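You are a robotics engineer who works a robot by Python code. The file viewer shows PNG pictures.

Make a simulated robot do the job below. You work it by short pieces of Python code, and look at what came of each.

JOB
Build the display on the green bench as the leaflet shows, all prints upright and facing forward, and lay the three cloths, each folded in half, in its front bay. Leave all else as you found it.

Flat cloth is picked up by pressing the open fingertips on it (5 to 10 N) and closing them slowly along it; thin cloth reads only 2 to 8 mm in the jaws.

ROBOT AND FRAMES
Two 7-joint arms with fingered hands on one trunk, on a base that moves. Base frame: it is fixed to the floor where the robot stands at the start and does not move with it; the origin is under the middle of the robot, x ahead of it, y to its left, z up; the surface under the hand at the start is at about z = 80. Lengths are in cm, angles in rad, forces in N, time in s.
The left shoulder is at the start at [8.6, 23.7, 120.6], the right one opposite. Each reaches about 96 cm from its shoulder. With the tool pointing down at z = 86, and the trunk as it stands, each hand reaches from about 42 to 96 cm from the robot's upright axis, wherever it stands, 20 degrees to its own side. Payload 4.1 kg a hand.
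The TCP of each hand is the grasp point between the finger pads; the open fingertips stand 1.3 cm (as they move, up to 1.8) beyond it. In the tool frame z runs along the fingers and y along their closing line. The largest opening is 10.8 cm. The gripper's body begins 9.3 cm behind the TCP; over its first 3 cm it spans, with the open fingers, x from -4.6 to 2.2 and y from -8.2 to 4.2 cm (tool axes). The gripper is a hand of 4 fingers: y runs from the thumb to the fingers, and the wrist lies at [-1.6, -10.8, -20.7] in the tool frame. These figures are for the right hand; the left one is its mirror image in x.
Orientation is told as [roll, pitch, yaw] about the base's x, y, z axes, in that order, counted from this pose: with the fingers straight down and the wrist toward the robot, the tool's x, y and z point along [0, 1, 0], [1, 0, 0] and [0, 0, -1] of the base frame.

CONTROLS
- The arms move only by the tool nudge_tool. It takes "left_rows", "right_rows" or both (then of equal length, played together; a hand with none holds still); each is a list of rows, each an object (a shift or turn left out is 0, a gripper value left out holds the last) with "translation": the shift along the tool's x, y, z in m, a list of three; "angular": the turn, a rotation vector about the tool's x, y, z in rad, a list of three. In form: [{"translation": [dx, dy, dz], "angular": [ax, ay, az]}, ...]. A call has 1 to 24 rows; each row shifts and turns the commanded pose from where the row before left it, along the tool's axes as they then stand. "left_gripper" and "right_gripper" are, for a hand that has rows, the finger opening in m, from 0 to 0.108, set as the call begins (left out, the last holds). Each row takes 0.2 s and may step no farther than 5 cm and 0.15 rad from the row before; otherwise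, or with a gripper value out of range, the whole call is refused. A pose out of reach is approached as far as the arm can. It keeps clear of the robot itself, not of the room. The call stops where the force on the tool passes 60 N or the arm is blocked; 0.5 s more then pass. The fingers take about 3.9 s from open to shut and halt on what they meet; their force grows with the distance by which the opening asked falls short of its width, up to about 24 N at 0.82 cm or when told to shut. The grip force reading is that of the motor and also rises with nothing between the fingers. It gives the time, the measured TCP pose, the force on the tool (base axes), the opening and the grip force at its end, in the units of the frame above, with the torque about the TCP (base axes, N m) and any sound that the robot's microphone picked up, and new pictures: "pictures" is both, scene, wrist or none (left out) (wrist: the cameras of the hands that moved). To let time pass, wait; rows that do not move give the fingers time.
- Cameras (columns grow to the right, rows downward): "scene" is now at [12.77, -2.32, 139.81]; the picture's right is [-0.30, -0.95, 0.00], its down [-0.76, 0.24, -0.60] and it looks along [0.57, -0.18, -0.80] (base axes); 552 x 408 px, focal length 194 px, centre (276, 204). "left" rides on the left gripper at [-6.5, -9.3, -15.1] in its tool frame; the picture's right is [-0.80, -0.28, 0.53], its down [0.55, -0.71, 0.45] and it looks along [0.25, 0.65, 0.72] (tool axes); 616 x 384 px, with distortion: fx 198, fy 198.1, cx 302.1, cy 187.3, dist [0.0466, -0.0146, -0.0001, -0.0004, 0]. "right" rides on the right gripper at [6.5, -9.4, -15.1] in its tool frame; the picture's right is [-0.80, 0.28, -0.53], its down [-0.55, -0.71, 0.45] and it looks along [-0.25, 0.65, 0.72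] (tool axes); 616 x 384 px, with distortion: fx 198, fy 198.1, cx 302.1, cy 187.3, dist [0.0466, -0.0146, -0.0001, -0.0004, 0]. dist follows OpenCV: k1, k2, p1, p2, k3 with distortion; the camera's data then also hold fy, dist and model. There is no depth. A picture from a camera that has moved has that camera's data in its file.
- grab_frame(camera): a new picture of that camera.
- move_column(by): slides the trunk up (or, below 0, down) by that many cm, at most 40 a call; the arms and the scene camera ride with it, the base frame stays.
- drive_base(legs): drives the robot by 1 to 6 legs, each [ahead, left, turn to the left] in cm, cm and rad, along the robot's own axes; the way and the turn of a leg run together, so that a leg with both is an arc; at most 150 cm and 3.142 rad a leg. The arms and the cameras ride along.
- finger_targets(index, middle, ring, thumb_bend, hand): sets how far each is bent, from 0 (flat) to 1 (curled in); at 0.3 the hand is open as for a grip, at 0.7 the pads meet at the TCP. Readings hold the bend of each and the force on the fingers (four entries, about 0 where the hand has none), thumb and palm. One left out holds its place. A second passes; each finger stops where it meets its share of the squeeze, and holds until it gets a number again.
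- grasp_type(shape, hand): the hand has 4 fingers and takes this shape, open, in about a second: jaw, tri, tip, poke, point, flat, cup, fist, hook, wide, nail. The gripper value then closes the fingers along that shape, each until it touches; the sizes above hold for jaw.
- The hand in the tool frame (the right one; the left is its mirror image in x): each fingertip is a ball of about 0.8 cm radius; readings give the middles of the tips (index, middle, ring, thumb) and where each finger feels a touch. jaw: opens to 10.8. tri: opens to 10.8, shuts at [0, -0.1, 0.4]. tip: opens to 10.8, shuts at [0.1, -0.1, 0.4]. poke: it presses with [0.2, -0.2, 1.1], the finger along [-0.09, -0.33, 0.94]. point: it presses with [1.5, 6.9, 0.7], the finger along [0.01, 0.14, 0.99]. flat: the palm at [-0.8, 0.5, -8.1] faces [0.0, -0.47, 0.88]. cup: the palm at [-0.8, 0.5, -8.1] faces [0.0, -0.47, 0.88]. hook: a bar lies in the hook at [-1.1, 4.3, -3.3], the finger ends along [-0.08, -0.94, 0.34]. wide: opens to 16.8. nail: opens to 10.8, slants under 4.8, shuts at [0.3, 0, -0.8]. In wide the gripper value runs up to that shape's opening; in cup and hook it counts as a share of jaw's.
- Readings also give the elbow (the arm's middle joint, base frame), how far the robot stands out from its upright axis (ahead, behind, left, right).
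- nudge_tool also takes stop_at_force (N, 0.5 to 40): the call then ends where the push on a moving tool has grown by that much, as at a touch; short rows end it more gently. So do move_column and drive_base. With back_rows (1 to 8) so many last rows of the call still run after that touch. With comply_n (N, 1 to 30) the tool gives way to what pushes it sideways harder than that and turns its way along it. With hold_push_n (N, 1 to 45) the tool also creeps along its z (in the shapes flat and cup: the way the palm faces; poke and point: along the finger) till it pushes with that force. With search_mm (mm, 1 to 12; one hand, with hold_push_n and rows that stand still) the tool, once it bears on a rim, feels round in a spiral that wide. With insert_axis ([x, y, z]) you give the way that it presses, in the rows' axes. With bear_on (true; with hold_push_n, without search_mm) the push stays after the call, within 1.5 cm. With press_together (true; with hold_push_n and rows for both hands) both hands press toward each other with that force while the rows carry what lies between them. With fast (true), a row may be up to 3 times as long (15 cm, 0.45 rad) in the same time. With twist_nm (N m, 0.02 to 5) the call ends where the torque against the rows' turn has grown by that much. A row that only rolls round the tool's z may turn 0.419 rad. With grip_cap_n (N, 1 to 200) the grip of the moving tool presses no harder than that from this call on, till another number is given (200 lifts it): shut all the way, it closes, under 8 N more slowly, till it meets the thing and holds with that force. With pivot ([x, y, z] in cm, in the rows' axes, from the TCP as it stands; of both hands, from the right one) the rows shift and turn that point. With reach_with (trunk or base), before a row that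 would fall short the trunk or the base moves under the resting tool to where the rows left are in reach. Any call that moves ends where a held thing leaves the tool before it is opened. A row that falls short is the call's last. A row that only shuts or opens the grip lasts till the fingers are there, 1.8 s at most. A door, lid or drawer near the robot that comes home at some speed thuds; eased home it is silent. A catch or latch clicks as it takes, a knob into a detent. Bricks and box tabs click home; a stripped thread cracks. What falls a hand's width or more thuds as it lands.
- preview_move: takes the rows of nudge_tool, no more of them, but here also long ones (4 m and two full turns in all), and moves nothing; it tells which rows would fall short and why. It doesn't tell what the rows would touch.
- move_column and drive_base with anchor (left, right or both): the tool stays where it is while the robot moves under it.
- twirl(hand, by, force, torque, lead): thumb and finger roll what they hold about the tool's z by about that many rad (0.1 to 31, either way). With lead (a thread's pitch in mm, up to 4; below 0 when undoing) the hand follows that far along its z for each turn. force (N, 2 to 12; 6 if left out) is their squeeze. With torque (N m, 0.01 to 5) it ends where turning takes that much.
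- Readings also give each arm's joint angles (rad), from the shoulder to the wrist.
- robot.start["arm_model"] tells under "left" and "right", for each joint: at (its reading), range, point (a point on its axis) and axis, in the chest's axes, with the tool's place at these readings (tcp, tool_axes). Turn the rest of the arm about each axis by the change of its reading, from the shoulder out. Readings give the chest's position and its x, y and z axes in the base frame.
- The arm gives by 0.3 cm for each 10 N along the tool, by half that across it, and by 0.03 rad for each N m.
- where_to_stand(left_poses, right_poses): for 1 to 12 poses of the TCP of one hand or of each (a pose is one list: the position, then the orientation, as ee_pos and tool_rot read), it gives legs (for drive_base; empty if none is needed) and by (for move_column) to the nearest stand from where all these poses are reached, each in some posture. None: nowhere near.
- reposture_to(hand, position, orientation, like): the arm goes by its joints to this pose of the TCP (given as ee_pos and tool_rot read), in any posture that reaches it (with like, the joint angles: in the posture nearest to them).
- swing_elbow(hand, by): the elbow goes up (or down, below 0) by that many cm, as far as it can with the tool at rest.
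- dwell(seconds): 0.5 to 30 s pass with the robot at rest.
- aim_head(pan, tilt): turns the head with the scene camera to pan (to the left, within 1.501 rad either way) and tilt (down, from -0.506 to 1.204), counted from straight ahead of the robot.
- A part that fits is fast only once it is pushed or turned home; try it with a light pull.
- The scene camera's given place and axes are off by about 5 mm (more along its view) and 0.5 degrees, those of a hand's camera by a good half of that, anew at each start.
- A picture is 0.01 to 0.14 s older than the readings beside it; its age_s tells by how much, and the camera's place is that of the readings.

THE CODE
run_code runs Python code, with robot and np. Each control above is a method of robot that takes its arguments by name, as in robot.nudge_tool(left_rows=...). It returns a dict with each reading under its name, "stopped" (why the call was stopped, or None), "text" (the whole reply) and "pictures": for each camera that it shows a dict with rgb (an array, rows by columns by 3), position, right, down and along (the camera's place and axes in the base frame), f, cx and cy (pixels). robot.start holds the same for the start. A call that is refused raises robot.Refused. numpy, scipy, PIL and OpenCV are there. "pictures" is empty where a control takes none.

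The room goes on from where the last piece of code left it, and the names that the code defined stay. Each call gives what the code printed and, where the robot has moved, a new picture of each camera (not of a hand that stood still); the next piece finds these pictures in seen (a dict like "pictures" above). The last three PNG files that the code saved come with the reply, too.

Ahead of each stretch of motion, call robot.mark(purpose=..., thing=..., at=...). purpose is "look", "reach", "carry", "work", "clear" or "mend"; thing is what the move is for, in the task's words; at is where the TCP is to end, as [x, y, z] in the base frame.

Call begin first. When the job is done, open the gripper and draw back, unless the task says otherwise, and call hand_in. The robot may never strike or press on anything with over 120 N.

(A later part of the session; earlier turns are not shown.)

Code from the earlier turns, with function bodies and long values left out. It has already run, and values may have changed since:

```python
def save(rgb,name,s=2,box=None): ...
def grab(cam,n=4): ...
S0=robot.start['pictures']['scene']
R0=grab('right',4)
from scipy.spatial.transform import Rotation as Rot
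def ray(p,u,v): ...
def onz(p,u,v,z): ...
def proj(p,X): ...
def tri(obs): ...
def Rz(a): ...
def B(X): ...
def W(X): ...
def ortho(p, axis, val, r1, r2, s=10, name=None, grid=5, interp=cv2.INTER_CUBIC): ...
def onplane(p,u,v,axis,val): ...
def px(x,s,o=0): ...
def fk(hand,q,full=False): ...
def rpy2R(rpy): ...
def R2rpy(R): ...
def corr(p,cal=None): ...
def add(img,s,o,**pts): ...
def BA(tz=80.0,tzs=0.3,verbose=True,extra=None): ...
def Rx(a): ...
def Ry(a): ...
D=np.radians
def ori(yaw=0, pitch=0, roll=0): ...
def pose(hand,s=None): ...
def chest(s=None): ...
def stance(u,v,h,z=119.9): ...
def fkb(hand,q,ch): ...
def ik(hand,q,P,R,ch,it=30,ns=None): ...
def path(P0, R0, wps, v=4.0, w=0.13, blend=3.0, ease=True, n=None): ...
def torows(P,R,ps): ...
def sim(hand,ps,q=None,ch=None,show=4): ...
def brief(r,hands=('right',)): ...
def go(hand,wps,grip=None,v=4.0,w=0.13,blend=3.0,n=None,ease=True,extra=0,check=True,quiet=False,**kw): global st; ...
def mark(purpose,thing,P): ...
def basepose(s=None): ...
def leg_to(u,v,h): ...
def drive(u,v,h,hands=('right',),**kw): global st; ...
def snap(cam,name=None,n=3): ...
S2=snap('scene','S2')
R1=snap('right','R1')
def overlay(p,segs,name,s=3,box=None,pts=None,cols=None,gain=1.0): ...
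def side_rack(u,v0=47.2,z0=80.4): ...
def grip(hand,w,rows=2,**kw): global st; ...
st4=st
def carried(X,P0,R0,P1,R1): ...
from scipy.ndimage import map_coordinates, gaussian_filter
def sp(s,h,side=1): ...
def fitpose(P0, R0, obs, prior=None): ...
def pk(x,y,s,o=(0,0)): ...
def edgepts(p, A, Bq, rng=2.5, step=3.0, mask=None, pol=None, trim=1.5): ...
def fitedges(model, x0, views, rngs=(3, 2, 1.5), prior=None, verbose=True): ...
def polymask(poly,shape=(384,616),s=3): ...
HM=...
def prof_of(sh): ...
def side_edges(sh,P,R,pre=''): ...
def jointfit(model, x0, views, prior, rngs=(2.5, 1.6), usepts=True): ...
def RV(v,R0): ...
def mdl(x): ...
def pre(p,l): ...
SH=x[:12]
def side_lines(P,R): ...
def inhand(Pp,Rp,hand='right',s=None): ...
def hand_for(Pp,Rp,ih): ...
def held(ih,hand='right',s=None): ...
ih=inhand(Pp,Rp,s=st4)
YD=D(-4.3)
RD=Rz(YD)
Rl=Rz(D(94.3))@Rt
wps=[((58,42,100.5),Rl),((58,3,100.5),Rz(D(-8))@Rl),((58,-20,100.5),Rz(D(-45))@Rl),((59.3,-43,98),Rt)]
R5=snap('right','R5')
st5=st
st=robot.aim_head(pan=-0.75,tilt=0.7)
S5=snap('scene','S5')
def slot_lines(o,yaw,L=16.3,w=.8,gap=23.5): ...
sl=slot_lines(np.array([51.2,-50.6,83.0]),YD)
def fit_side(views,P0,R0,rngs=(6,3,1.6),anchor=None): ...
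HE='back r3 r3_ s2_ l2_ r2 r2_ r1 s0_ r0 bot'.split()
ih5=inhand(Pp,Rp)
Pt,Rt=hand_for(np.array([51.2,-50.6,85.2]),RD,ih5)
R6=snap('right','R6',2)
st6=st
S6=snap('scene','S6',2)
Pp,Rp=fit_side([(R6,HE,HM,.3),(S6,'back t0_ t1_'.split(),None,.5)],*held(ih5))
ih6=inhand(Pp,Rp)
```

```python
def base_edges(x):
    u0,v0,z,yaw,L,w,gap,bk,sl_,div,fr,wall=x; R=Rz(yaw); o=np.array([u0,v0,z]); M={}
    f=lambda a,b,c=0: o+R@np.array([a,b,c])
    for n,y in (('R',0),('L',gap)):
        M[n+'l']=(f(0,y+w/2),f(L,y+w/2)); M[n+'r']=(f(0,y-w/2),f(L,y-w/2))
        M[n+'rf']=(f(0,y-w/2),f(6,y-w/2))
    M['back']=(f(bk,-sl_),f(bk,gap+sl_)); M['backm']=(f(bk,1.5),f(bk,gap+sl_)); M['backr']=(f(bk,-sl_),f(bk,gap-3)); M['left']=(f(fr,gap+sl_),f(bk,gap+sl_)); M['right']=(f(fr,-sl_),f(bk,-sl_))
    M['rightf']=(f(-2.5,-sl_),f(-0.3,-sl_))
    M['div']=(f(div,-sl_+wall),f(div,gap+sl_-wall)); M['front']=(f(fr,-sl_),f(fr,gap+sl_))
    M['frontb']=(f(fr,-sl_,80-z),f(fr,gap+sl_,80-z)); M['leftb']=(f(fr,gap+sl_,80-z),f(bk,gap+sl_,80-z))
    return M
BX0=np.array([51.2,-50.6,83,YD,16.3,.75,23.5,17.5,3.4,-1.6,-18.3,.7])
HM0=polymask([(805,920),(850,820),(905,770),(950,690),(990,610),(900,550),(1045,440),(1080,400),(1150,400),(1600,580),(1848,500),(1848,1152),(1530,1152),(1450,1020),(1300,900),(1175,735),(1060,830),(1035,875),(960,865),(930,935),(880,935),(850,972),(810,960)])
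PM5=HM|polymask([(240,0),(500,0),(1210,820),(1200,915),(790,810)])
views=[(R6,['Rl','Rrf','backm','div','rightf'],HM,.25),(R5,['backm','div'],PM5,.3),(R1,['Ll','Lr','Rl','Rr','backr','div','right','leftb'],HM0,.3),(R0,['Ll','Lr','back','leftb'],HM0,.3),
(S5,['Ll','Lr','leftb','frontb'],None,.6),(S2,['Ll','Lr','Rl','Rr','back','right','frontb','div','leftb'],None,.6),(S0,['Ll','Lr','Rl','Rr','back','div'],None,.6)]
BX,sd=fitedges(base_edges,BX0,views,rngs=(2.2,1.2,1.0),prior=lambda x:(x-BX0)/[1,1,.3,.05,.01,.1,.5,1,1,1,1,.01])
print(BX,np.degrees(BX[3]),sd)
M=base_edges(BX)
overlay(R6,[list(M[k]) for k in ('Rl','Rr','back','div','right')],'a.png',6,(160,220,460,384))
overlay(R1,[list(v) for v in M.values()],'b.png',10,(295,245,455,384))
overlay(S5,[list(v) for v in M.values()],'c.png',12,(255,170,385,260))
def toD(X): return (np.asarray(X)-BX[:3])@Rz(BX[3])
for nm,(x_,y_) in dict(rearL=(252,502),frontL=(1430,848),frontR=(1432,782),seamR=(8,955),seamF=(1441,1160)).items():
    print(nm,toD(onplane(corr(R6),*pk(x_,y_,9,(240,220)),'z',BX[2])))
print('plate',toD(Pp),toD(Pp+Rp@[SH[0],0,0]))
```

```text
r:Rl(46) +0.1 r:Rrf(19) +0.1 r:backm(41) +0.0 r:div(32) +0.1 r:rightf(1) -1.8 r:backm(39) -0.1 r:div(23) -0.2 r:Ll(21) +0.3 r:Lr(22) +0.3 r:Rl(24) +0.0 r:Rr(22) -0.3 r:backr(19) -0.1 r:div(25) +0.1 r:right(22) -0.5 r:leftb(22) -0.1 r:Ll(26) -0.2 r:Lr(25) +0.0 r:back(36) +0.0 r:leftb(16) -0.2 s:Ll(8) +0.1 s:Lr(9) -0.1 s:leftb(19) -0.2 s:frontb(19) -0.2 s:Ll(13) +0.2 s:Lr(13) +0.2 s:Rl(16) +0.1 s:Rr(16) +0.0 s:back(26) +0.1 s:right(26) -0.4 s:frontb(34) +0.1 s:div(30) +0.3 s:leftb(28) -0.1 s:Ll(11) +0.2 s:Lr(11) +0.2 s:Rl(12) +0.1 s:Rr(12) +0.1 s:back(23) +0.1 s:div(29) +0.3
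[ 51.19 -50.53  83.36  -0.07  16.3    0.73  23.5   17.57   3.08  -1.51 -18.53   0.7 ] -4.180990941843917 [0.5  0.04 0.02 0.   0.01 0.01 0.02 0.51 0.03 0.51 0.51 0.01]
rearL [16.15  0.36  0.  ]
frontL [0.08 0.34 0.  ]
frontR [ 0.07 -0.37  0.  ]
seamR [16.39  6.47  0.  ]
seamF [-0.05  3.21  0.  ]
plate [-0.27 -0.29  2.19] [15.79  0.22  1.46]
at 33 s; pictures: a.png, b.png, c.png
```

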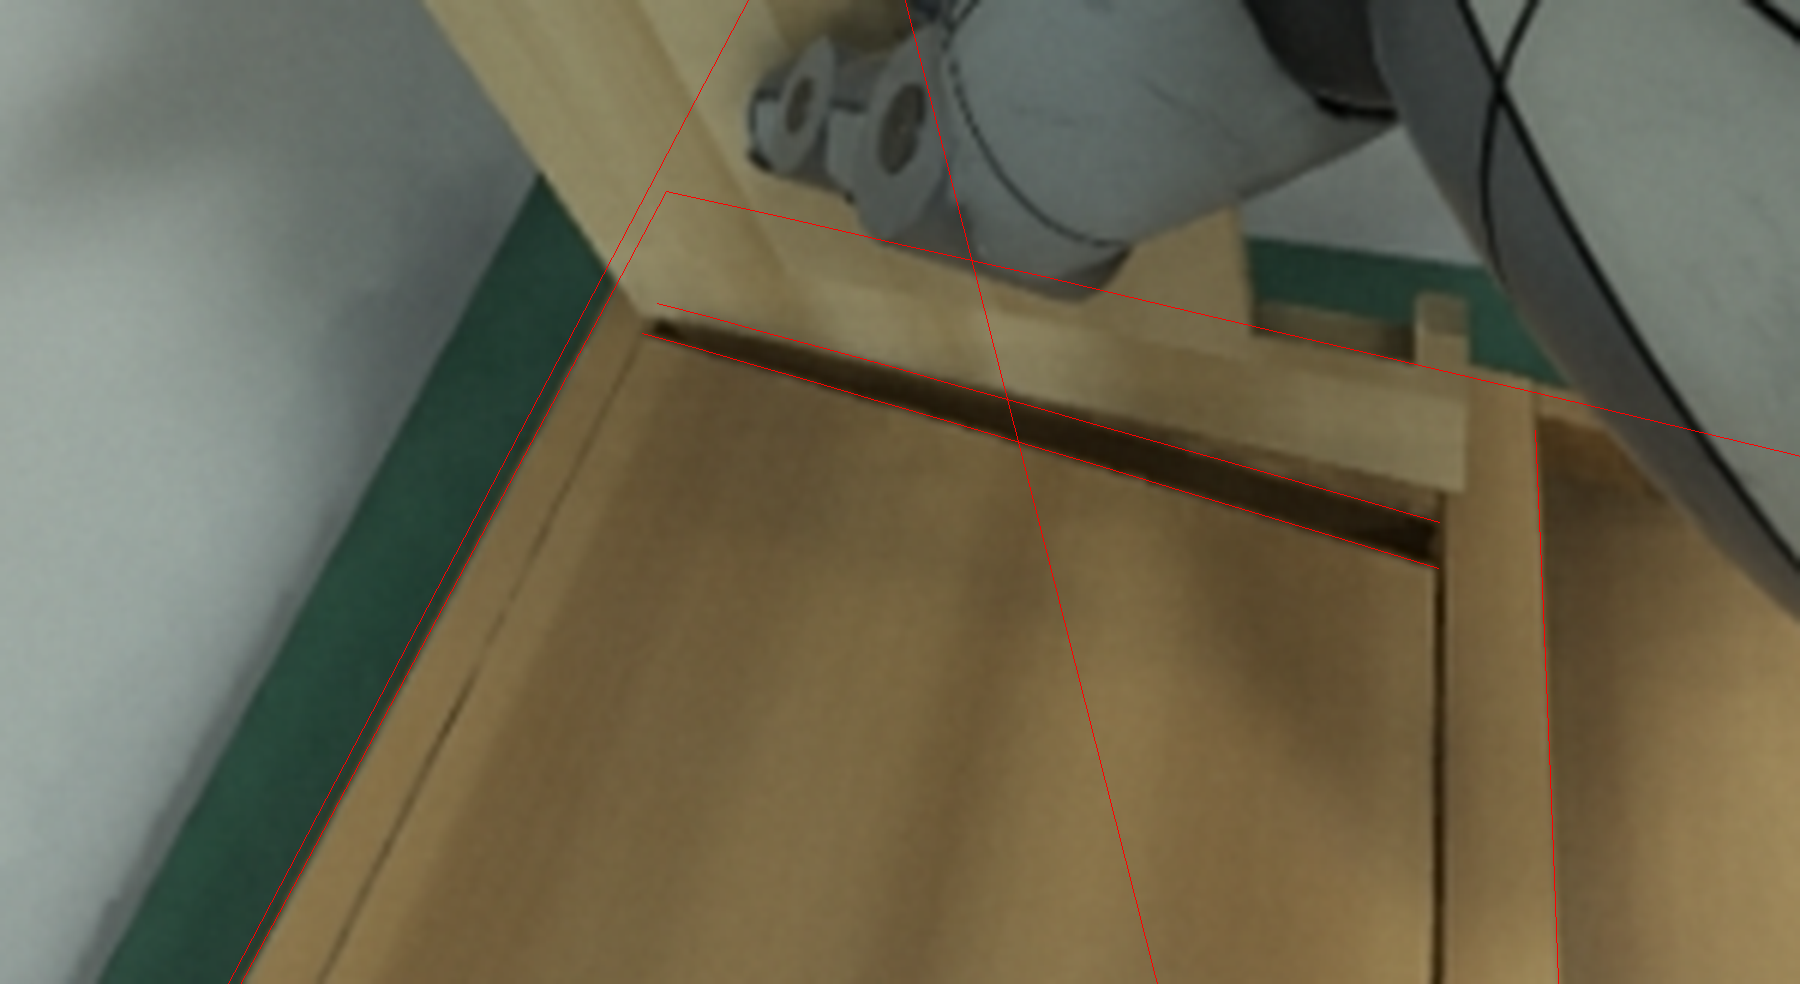

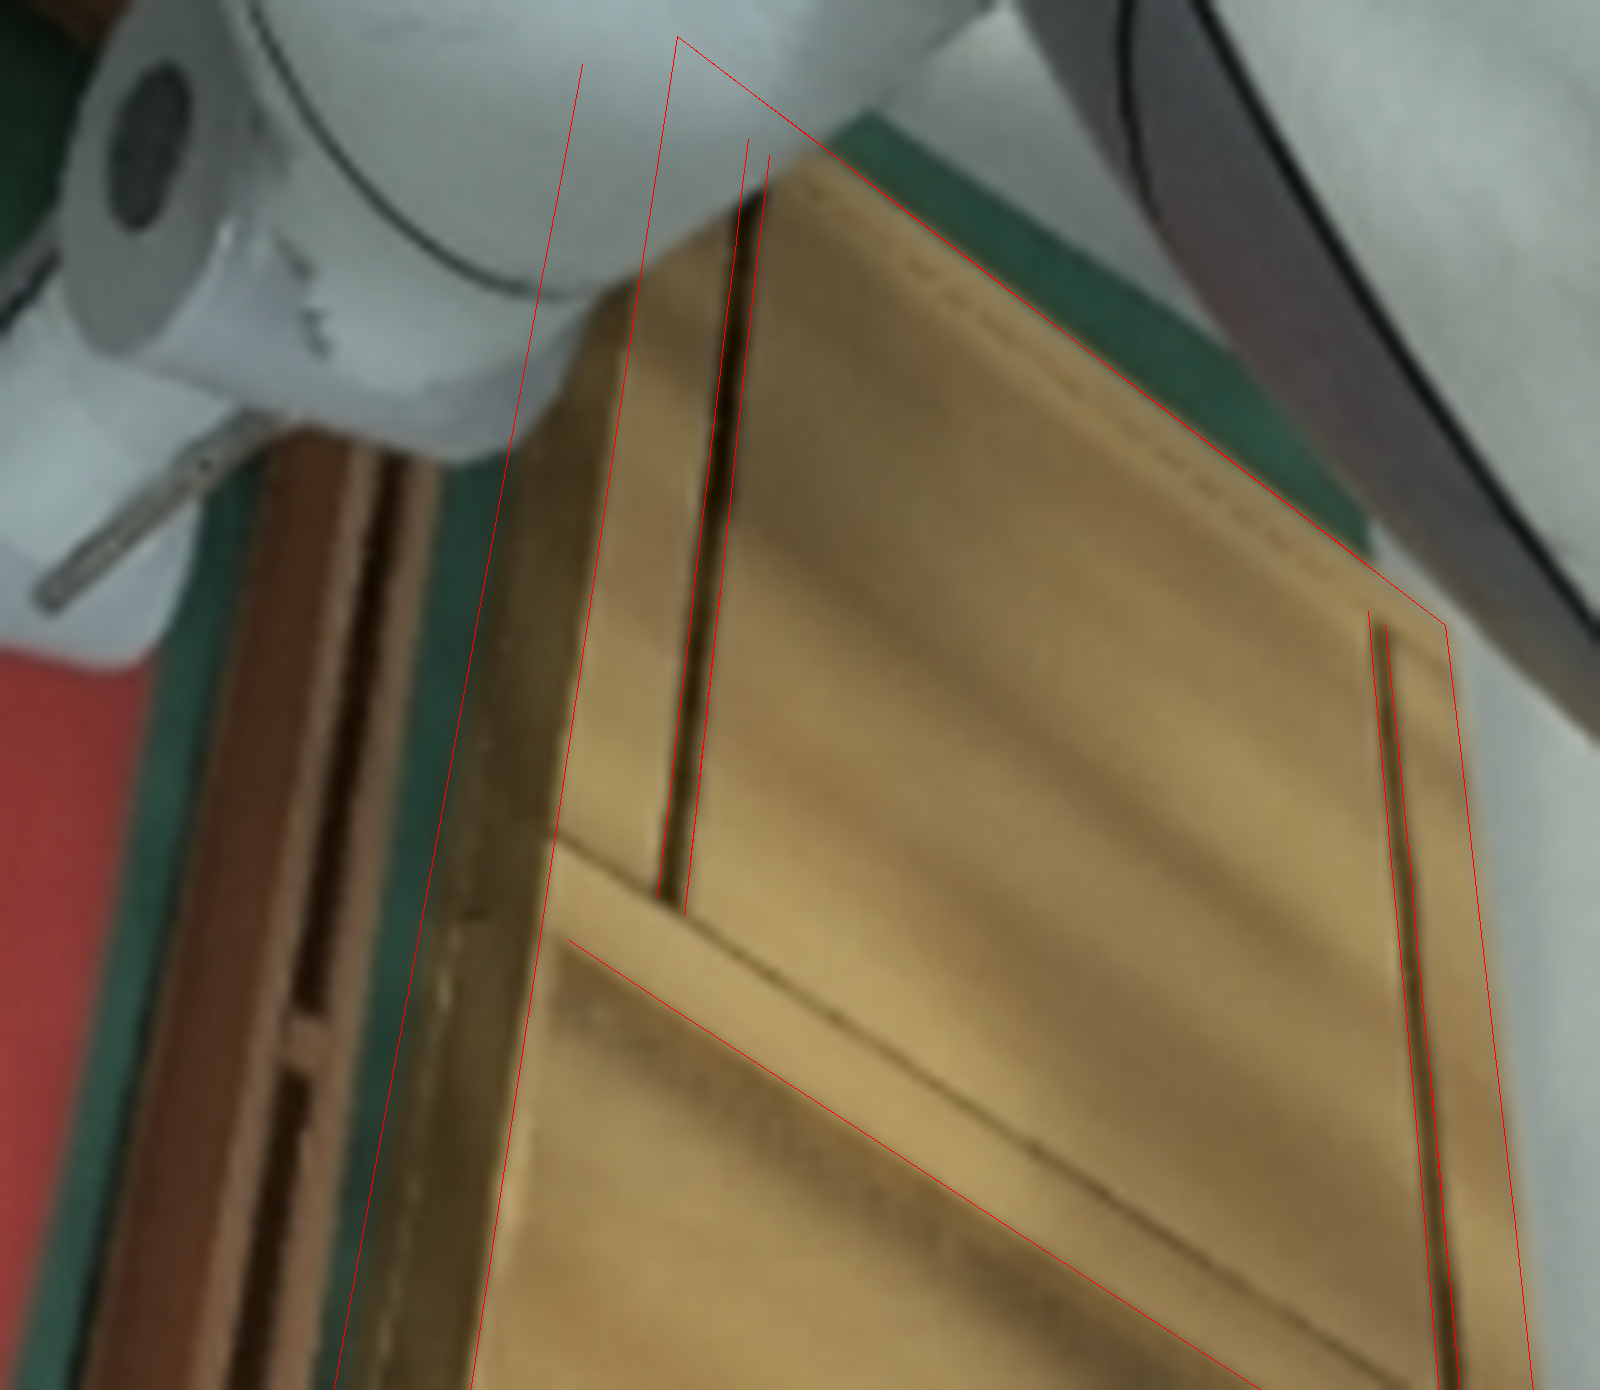

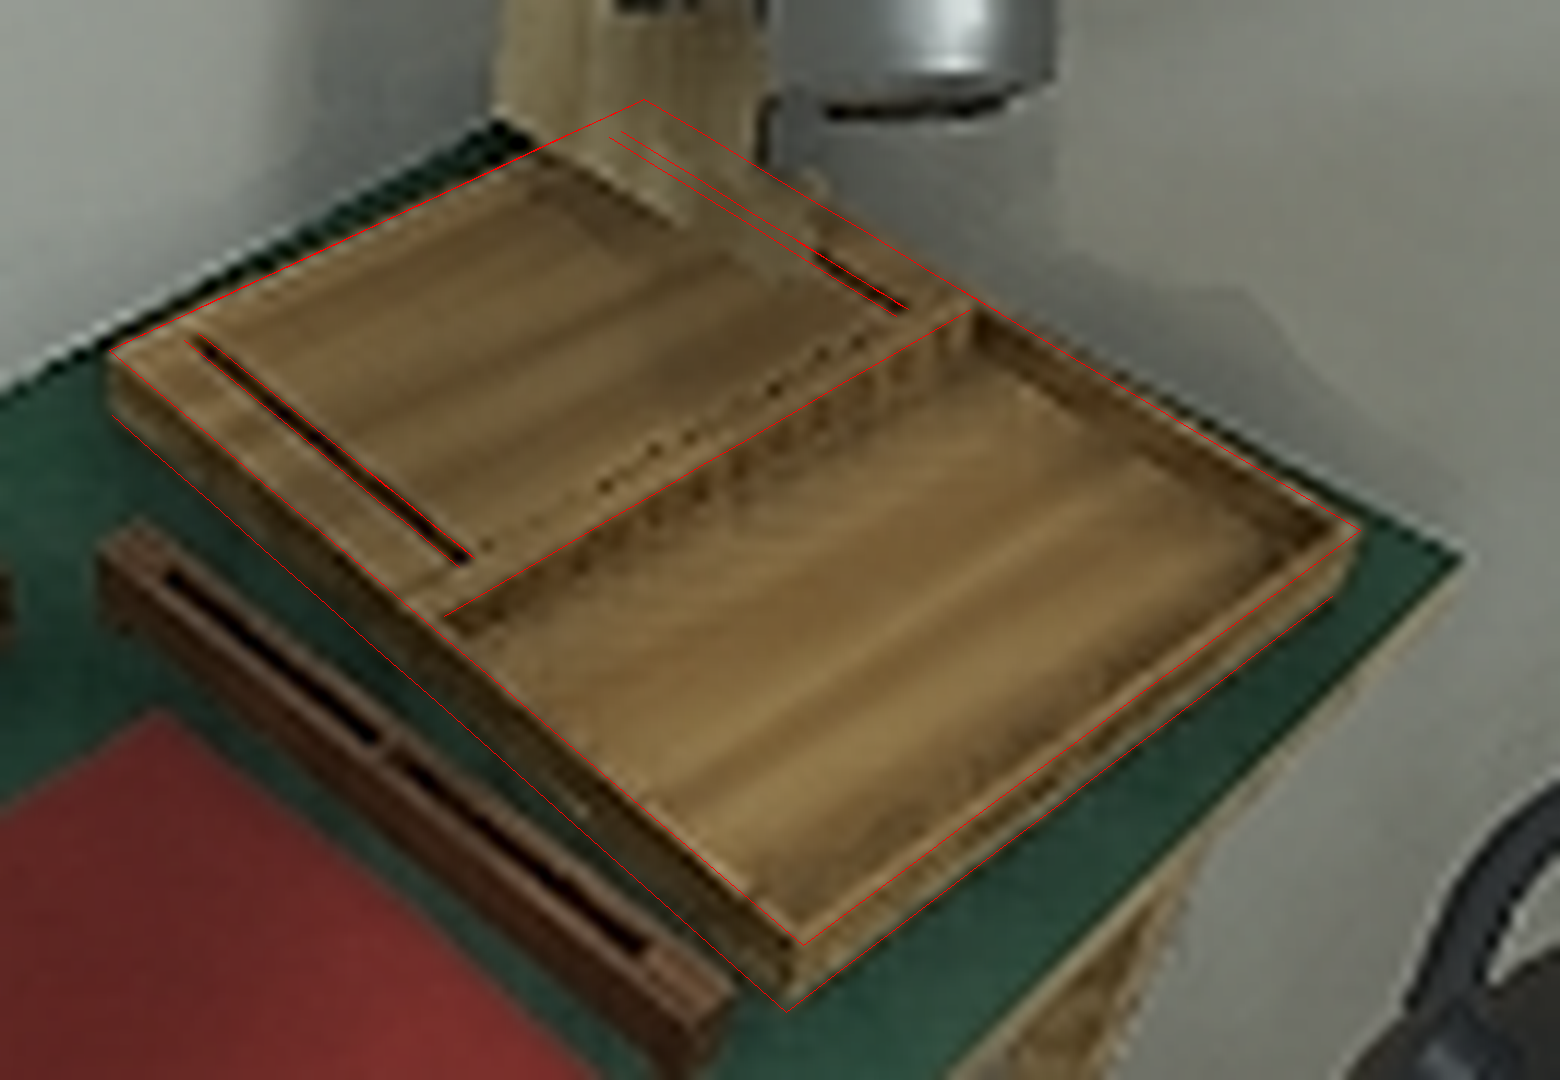

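```python
def fromD(X): return BX[:3]+np.asarray(X,float)@Rz(BX[3]).T
def side_target(xr,y,zr,pitch):
    # rear bottom corner at display (xr,y,zr); pitch>0: back corner lower
    R=Rz(BX[3])@Ry(D(pitch)); return fromD([xr,y,zr])-R@[SH[0],0,0],R
def meas_side(ih,n=2,scene=False,names=None):
    p=snap('right',None,n); views=[(p,names or HE,HM,.3)]
    Pp,Rp=fit_side(views,*held(ih),rngs=(5,2.5,1.3))
    print('front',toD(Pp),'rear',toD(Pp+Rp@[SH[0],0,0]),'rot',np.degrees(Rot.from_matrix(Rz(-BX[3])@Rp).as_rotvec()))
    M=base_edges(BX)
    overlay(p,side_lines(Pp,Rp)[:1]+[list(M[k]) for k in ('Rl','Rr','Ll','Lr') if abs(toD(M[k][0])[1]-toD(Pp)[1])<8],'a.png',9,(240,220,440,350),cols=[(255,0,0)]+[(0,0,255)]*4)
    save(p['rgb'],'b.png',9,(240,220,440,350))
    return inhand(Pp,Rp),p
go('right',[hand_for(*side_target(16.15,0,0.35,2.0),ih6)],v=.6,w=.02)
ih7,R7=meas_side(ih6)
```

```text
t 34.0 stopped: None | base [10.88, 22.6, -0.35]
right P [ 59.97 -51.53  92.81] z_t [ 0.76 -0.1  -0.64] y_t [-0.05 -0.99  0.1 ] F [-2.2  0.1 -0.7] M [ 0.17 -0.11  0.19] w 0.07 gf 24.0
   q [0.356, 1.662, -0.766, 1.541, -2.768, 0.777, -0.405] elb [ 16. -37. 123.] ff [14.5, 5.2, 3.9, 0.0, 24.0, 0.1]
  > right_touch: [[1.43, 0.09, 0.25], [-1.01, 0.08, 0.29], [-2.78, 0.24, 0.01], [0.12, -0.55, 0.31]]
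  > right joints allow a turn about the tool's z of: [6.283, 0.0]
r:back(9) +0.0 r:r3(14) -0.2 r:s2_(3) -0.2 r:r2(19) +0.0 r:r2_(16) -0.0 r:r1(4) -0.1 r:s0_(8) +0.2 r:r0(8) +0.1 r:bot(20) +0.2
d [ 0.16  0.03 -0.21] [-0.05  1.43  1.39] sd [0.01 0.02 0.03] [0.14 0.11 0.1 ]
front [-0.04 -0.18  0.95] rear [16.01  0.19 -0.06] rot [-0.19  3.62  1.31]
at 34 s; pictures: scene, right, a.png, b.png
```

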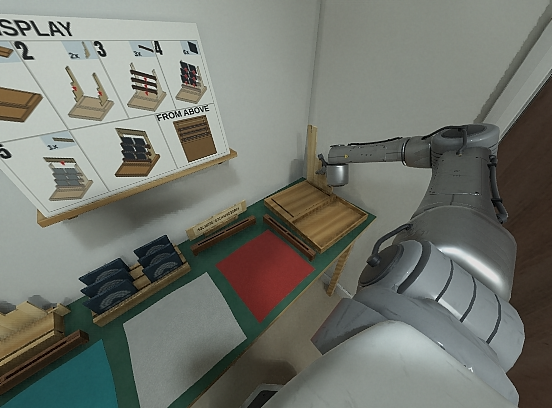

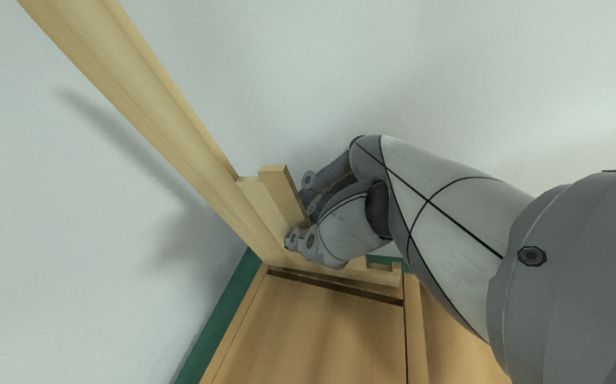

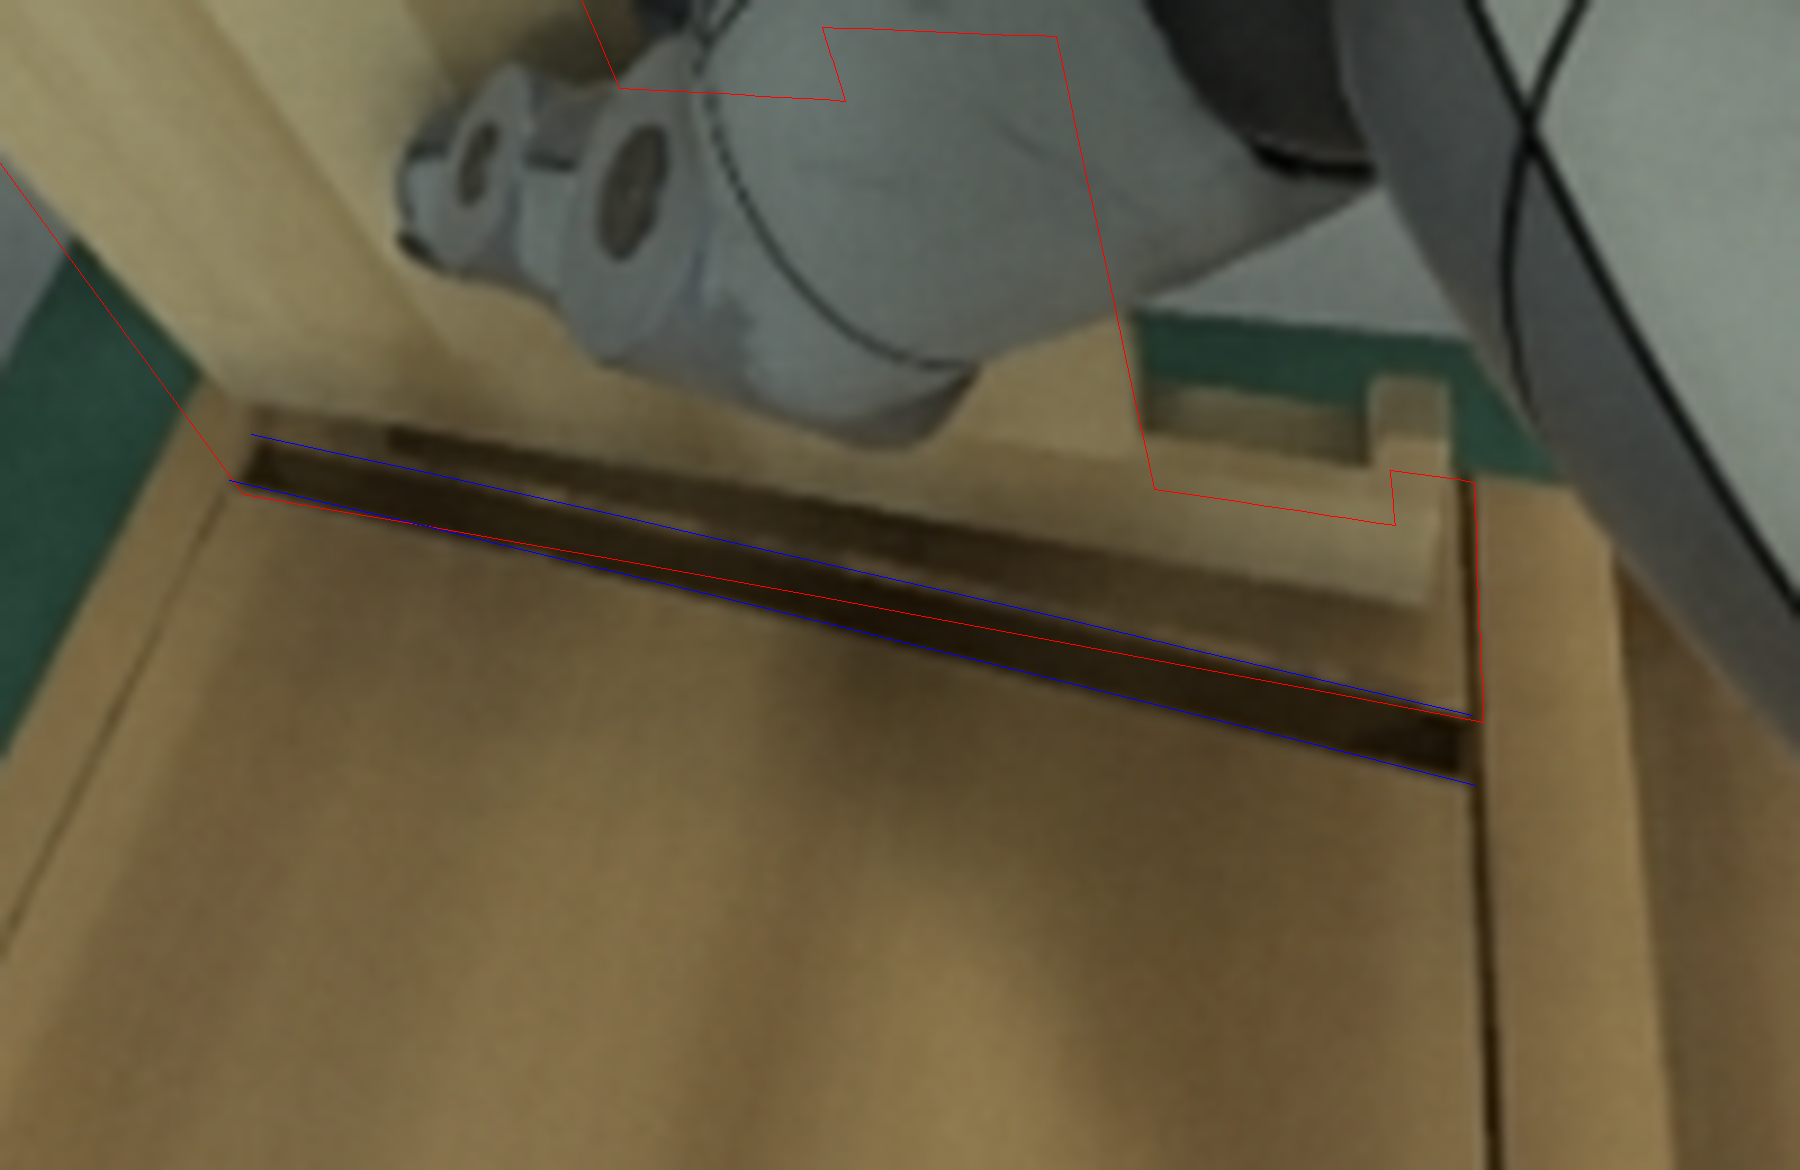

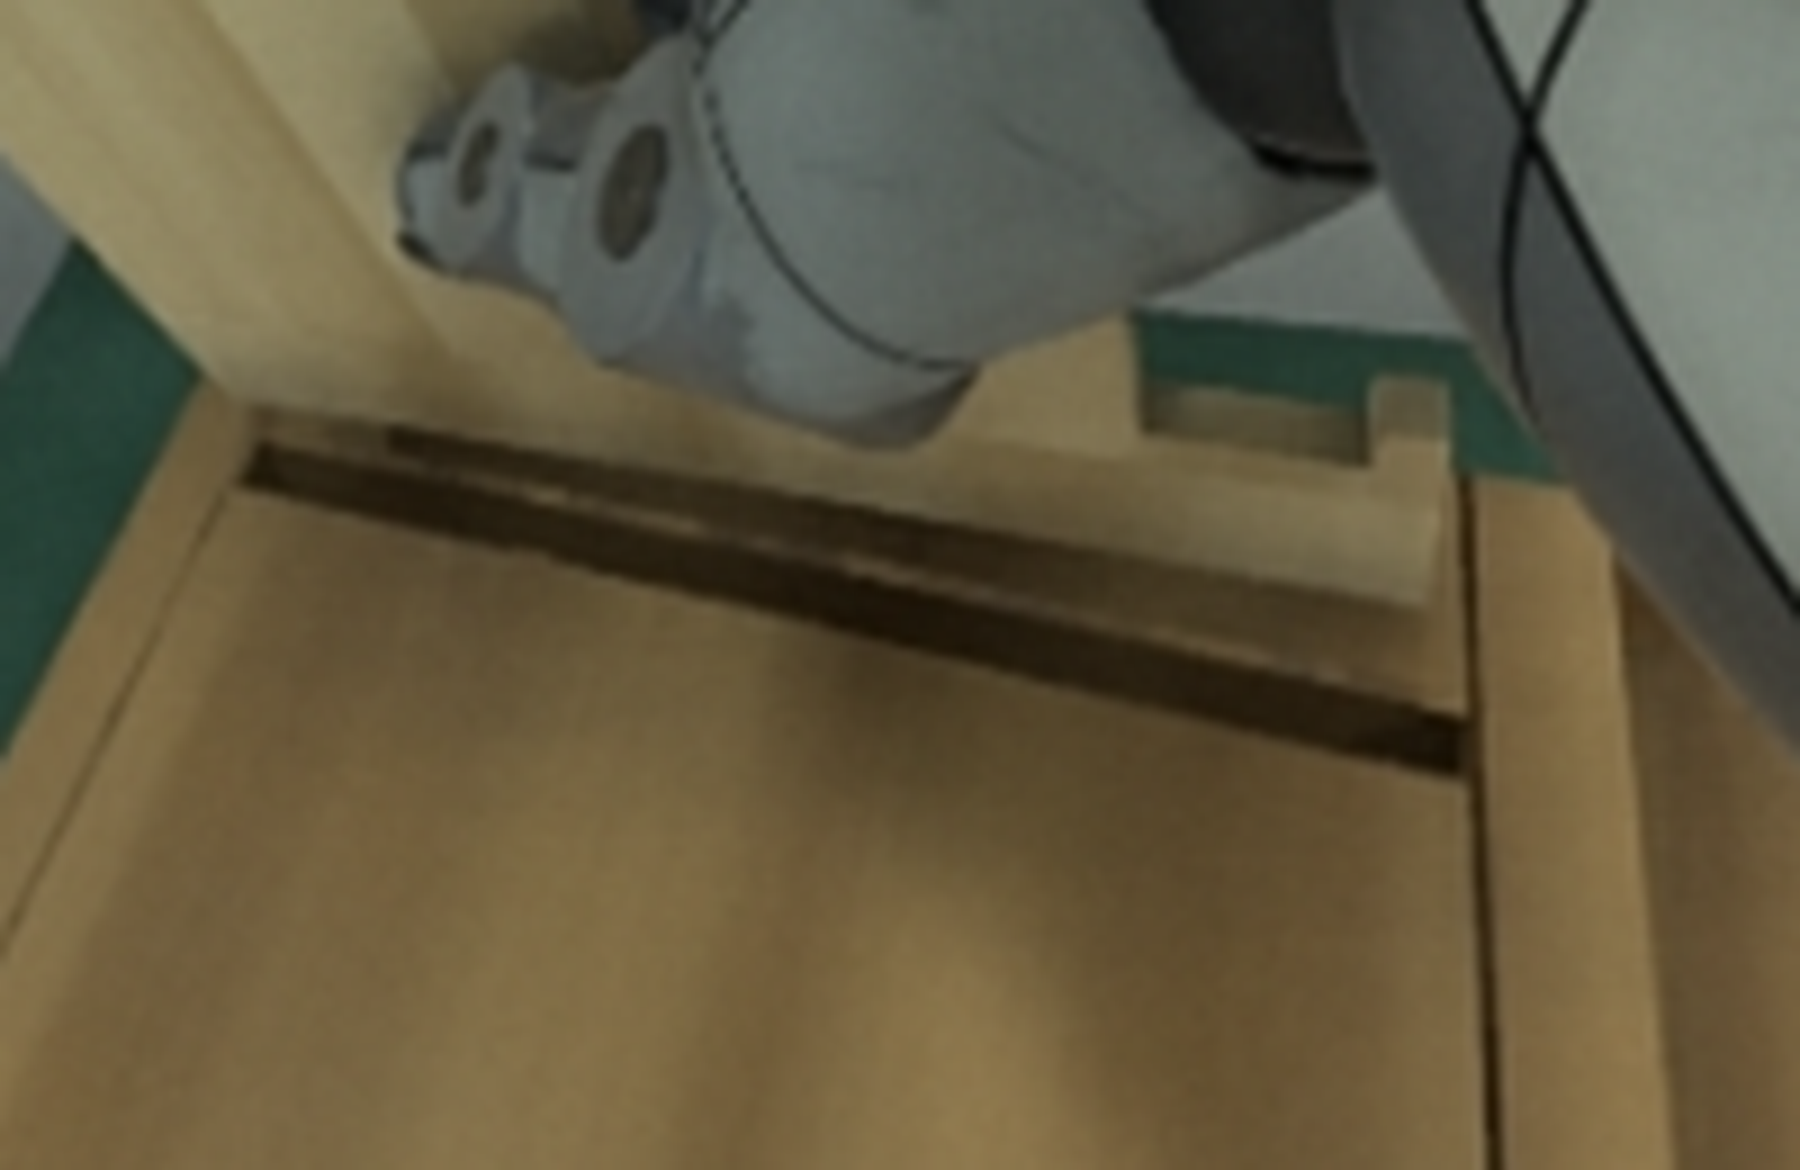

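```python
o9=(240,220)
P0_,R0_=held(ih6); c0=P0_+R0_@[8.6,0,8.8]
obs=[(R7,sp(0,0),pk(1425,605,9,o9),.5),(R7,sp(16.1,0),pk(232,398,9,o9),1),(R7,sp(0,4.75),pk(1448,440,9,o9),.7),(R7,sp(2.93,3.76),pk(1143,437,9,o9),.7),(R7,sp(7.16,16.63),np.array([283.5,171]),.7),(R7,sp(11.39,15.64),np.array([235,183]),1)]
Pp,Rp=fitpose(P0_,R0_,obs,prior=lambda P,R:(P+R@[8.6,0,8.8]-c0)/.2)
S7=snap('scene',None,2)
Pp,Rp=fit_side([(R7,HE,HM,.3),(S7,'back t0_ t1_'.split(),None,.5)],Pp,Rp)
print('front',toD(Pp),'rear',toD(Pp+Rp@[SH[0],0,0]),'rot',np.degrees(Rot.from_matrix(Rz(-BX[3])@Rp).as_rotvec()))
ih7=inhand(Pp,Rp)
overlay(R7,side_lines(Pp,Rp),'a.png',4,(0,0,440,340),cols=[(255,0,0),(0,0,255)])
for s_,i_ in ((st4,ih),(st5,ih5),(st6,ih6),(st,ih7)):
    print(s_['time'],s_['right_fingertips'],s_['right_bend'],'normal in tool',i_[1][:,1])
print(st['text'])
```

```text
res [ 0.1  0.4 -0.6 -0.   0.6 -0.2 -0.6 -1.  -0.2  0.4  0.5 -0.3  0.1  0.5 -0.2]
r:back(119) -0.1 r:r3(60) -0.2 r:r3_(70) -0.0 r:s2_(6) -0.0 r:l2_(7) +0.0 r:r2(18) +0.1 r:r2_(13) +0.2 r:r1(3) +0.1 r:s0_(7) +0.0 r:r0(4) -0.8 r:bot(45) +0.1 s:back(15) +0.1 s:t0_(2) +0.6
d [-0.01  0.01  0.07] [ 0.2   0.26 -0.29] sd [0.01 0.01 0.01] [0.07 0.1  0.07]
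front [ 0.42 -1.43  0.68] rear [16.5  -0.8   0.75] rot [-8.   -0.39  2.2 ]
23.3 [[0.68, 0.66, 0.38], [-1.08, 0.65, 0.29], [-2.69, 0.52, -0.12], [0.09, -0.94, 0.38]] [0.7, 0.71, 0.71, 0.69] normal in tool [ 0.08 -1.    0.02]
29.3 [[0.68, 0.66, 0.38], [-0.9, 0.72, 0.27], [-2.69, 0.52, -0.12], [0.09, -0.94, 0.38]] [0.7, 0.71, 0.71, 0.69] normal in tool [ 0.1  -0.99 -0.02]
32.5 [[0.86, 0.87, 0.52], [-1.04, 0.63, 0.31], [-2.69, 0.52, -0.12], [0.06, -0.81, 0.26]] [0.68, 0.71, 0.71, 0.69] normal in tool [ 0.09 -0.99 -0.05]
34.0 [[1.41, 0.51, 0.34], [-1.04, 0.63, 0.31], [-2.74, 0.72, 0.02], [0.13, -1.01, 0.25]] [0.7, 0.71, 0.7, 0.69] normal in tool [-0.04 -1.    0.01]
time: 34.0
left_ee_pos: [69.22, 53.9, 102.08]
left_tool_rot: [0.0, -0.002, -0.354]
left_wrist_force: [0.5, 1.2, 0.0]
left_moment: [-0.16, 0.04, -0.18]
left_width: 5.96
left_grip_force: 0.1
left_shape: jaw
left_bend: [0.48, 0.48, 0.48, 0.48]
left_finger forces: [0.0, 0.0, 0.0, 0.0, 0.1, 0.0]
left_fingertips: [[-0.86, 3.65, 0.47], [0.99, 3.81, 0.4], [2.72, 3.81, -0.02], [0.42, -3.82, 0.33]]
left_joint angles: [-0.368, 1.297, 0.525, 2.389, 1.166, -1.309, 0.586]
left_elbow: [33.6, 79.1, 111.5]
right_ee_pos: [38.18, -69.24, 92.81]
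right_tool_rot: [0.873, -0.101, -1.979]
right_wrist_force: [-2.0, 0.9, -0.7]
right_moment: [0.12, -0.16, 0.19]
right_width: 0.07
right_grip_force: 24.0
right_shape: jaw
right_bend: [0.7, 0.71, 0.7, 0.69]
right_finger forces: [14.5, 5.2, 3.9, 0.0, 24.0, 0.1]
right_fingertips: [[1.41, 0.51, 0.34], [-1.04, 0.63, 0.31], [-2.74, 0.72, 0.02], [0.13, -1.01, 0.25]]
right_touch: [[1.43, 0.09, 0.25], [-1.01, 0.08, 0.29], [-2.78, 0.24, 0.01], [0.12, -0.55, 0.31]]
right_joint angles: [0.356, 1.662, -0.766, 1.541, -2.768, 0.777, -0.405]
right_elbow: [1.9, -40.2, 122.7]
right joints allow a turn about the tool's z of: [6.283, 0.0]
trunk travel left (down, up): [-70.5, 23.5]
robot x, y, heading: [10.88, 22.6, -0.35]
stands out: [60.0, 29.0, 69.0, 81.0]
chest position: [10.99, 22.28, 119.91]
chest axes: [[0.9377, -0.3475, -0.0021], [0.3475, 0.9377, 0.0006], [0.0018, -0.0013, 1.0]]
head pan, tilt: [-0.749, 0.702]
at 34 s; pictures: a.png
```

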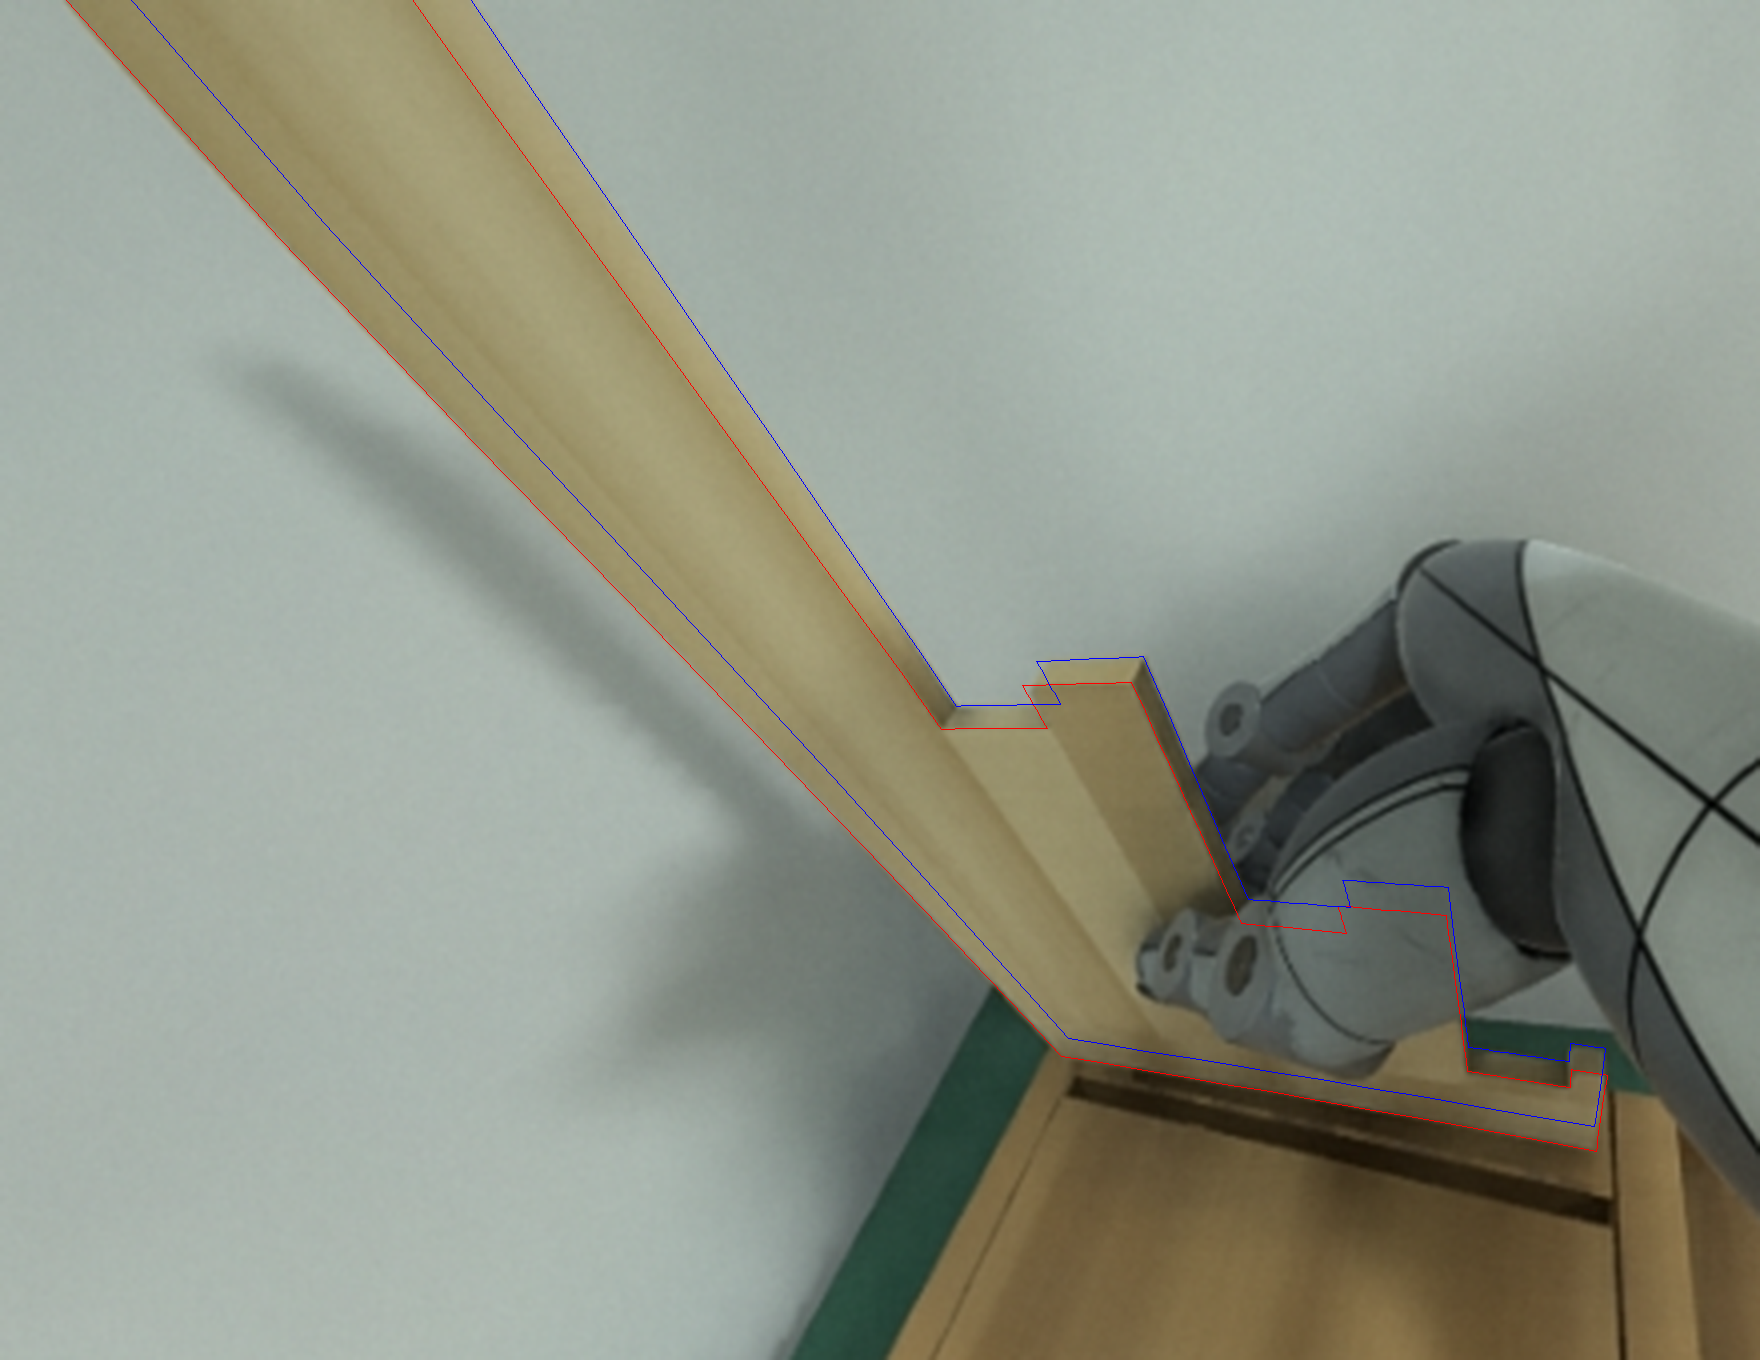

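```python
def gradimg(p):
    if 'g' not in p:
        im=gaussian_filter(np.asarray(p['rgb'],float),(1,1,0)); p['g']=np.stack([np.gradient(im,axis=1),np.gradient(im,axis=0)],-1)
    return p['g']
def support(p,M,names,mask,c=None,npt=14):
    c=c or corr(p); g=gradimg(p); tot=0
    t=(np.arange(npt)+.5)/npt
    for nm in names:
        A,Bq=M[nm]; X=A+(Bq-A)*t[:,None]; uv=proj(c,W(X)); d=proj(c,W(X+(Bq-A)*.01))-uv; d/=np.linalg.norm(d,axis=1)[:,None]+1e-9
        i=np.round(uv).astype(int); ok=(i[:,0]>1)&(i[:,0]<g.shape[1]-2)&(i[:,1]>1)&(i[:,1]<g.shape[0]-2)&(((W(X)-c['position'])@c['along'])>1)
        i=i[ok]; d=d[ok]
        if mask is not None: k=~mask[i[:,1],i[:,0]]; i=i[k]; d=d[k]
        gg=g[i[:,1],i[:,0]]; tot+=np.minimum(np.linalg.norm(-gg[...,0]*d[:,1:2]+gg[...,1]*d[:,0:1],axis=1),14).sum()
    return tot
def coarse(p,edges,names,P0,R0,a,mask,sig=(4,2,2.5),N=1500,tsig=.06):
    rs=np.random.RandomState(0); c=corr(p); c0=P0+R0@a; best=(-1,np.zeros(6))
    S=np.r_[[tsig]*3,np.radians(sig)]
    for sc,n in ((1,N),(.35,N//3),(.12,N//4)):
        m=best[1].copy()
        for k in range(n):
            x=m+(rs.randn(6)*S*sc if k else 0); R=R0@Rot.from_rotvec(x[3:]).as_matrix(); s=support(p,edges(c0+x[:3]-R@a,R),names,mask,c)
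            if s>best[0]: best=(s,x)
    x=best[1]; R=R0@Rot.from_rotvec(x[3:]).as_matrix(); return c0+x[:3]-R@a,R
def meas_side(ih,n=2):
    p=snap('right',None,n)
    Pp,Rp=coarse(p,lambda P,R:side_edges(SH,P,R),HE,*held(ih),np.array([8.6,0,8.8]),HM)
    Pp,Rp=fit_side([(p,HE,HM,.3)],Pp,Rp,rngs=(3,1.8,1.3))
    print('front',toD(Pp),'rear',toD(Pp+Rp@[SH[0],0,0]),'rot',np.degrees(Rot.from_matrix(Rz(-BX[3])@Rp).as_rotvec()),st['right_fingertips'])
    M=base_edges(BX)
    overlay(p,side_lines(Pp,Rp)[:1]+[list(M[k]) for k in ('Rl','Rr','Ll','Lr') if abs(toD(M[k][0])[1]-toD(Pp)[1])<8],'a.png',7,(220,160,440,340),cols=[(255,0,0)]+[(0,0,255)]*4)
    return inhand(Pp,Rp),p
go('right',[hand_for(*side_target(16.15,0,0.6,2.0),ih7)],v=.6,w=.04,extra=2,grip_cap_n=12)
ih8,R8=meas_side(ih7)
```

```text
t 36.1 stopped: None | base [10.88, 22.6, -0.35]
right P [ 59.97 -51.65  92.96] z_t [ 0.74 -0.04 -0.67] y_t [-0.09 -0.99 -0.04] F [-0.1 -0.7  0.1] M [0.33 0.14 0.07] w 0.22 gf 12.1
   q [0.393, 1.681, -0.787, 1.463, -2.501, 0.703, -0.546] elb [ 16. -37. 124.] ff [7.3, 1.5, 2.0, 0.0, 10.9, 0.0]
  > left_mean force: [0.43, 1.2, -0.08]
  > right_mean force: [-0.23, -0.45, 0.08]
  > right_touch: [[0.89, 0.18, 0.37], [-0.91, 0.1, 0.23], [-2.71, 0.04, 0.01], [-0.04, -0.48, 0.29]]
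  > right joints allow a turn about the tool's z of: [2.443, -0.349]
r:back(101) +0.0 r:r3(63) -0.1 r:r3_(65) -0.0 r:s2_(5) +0.1 r:l2_(7) -0.1 r:r2(20) -0.0 r:r2_(14) +0.1 r:r1(5) +0.1 r:s0_(5) +0.2 r:r0(7) +0.1 r:bot(46) +0.1
d [-0.    0.01  0.04] [ 0.02 -0.12  0.11] sd [0.01 0.01 0.02] [0.08 0.07 0.08]
front [-0.06  1.09  1.35] rear [15.99  0.45  0.42] rot [ 4.65  3.22 -2.41] [[0.76, 0.7, 0.39], [-1.04, 0.63, 0.31], [-2.8, 0.58, 0.01], [0.1, -1.13, 0.26]]
at 36 s; pictures: scene, right, a.png
```

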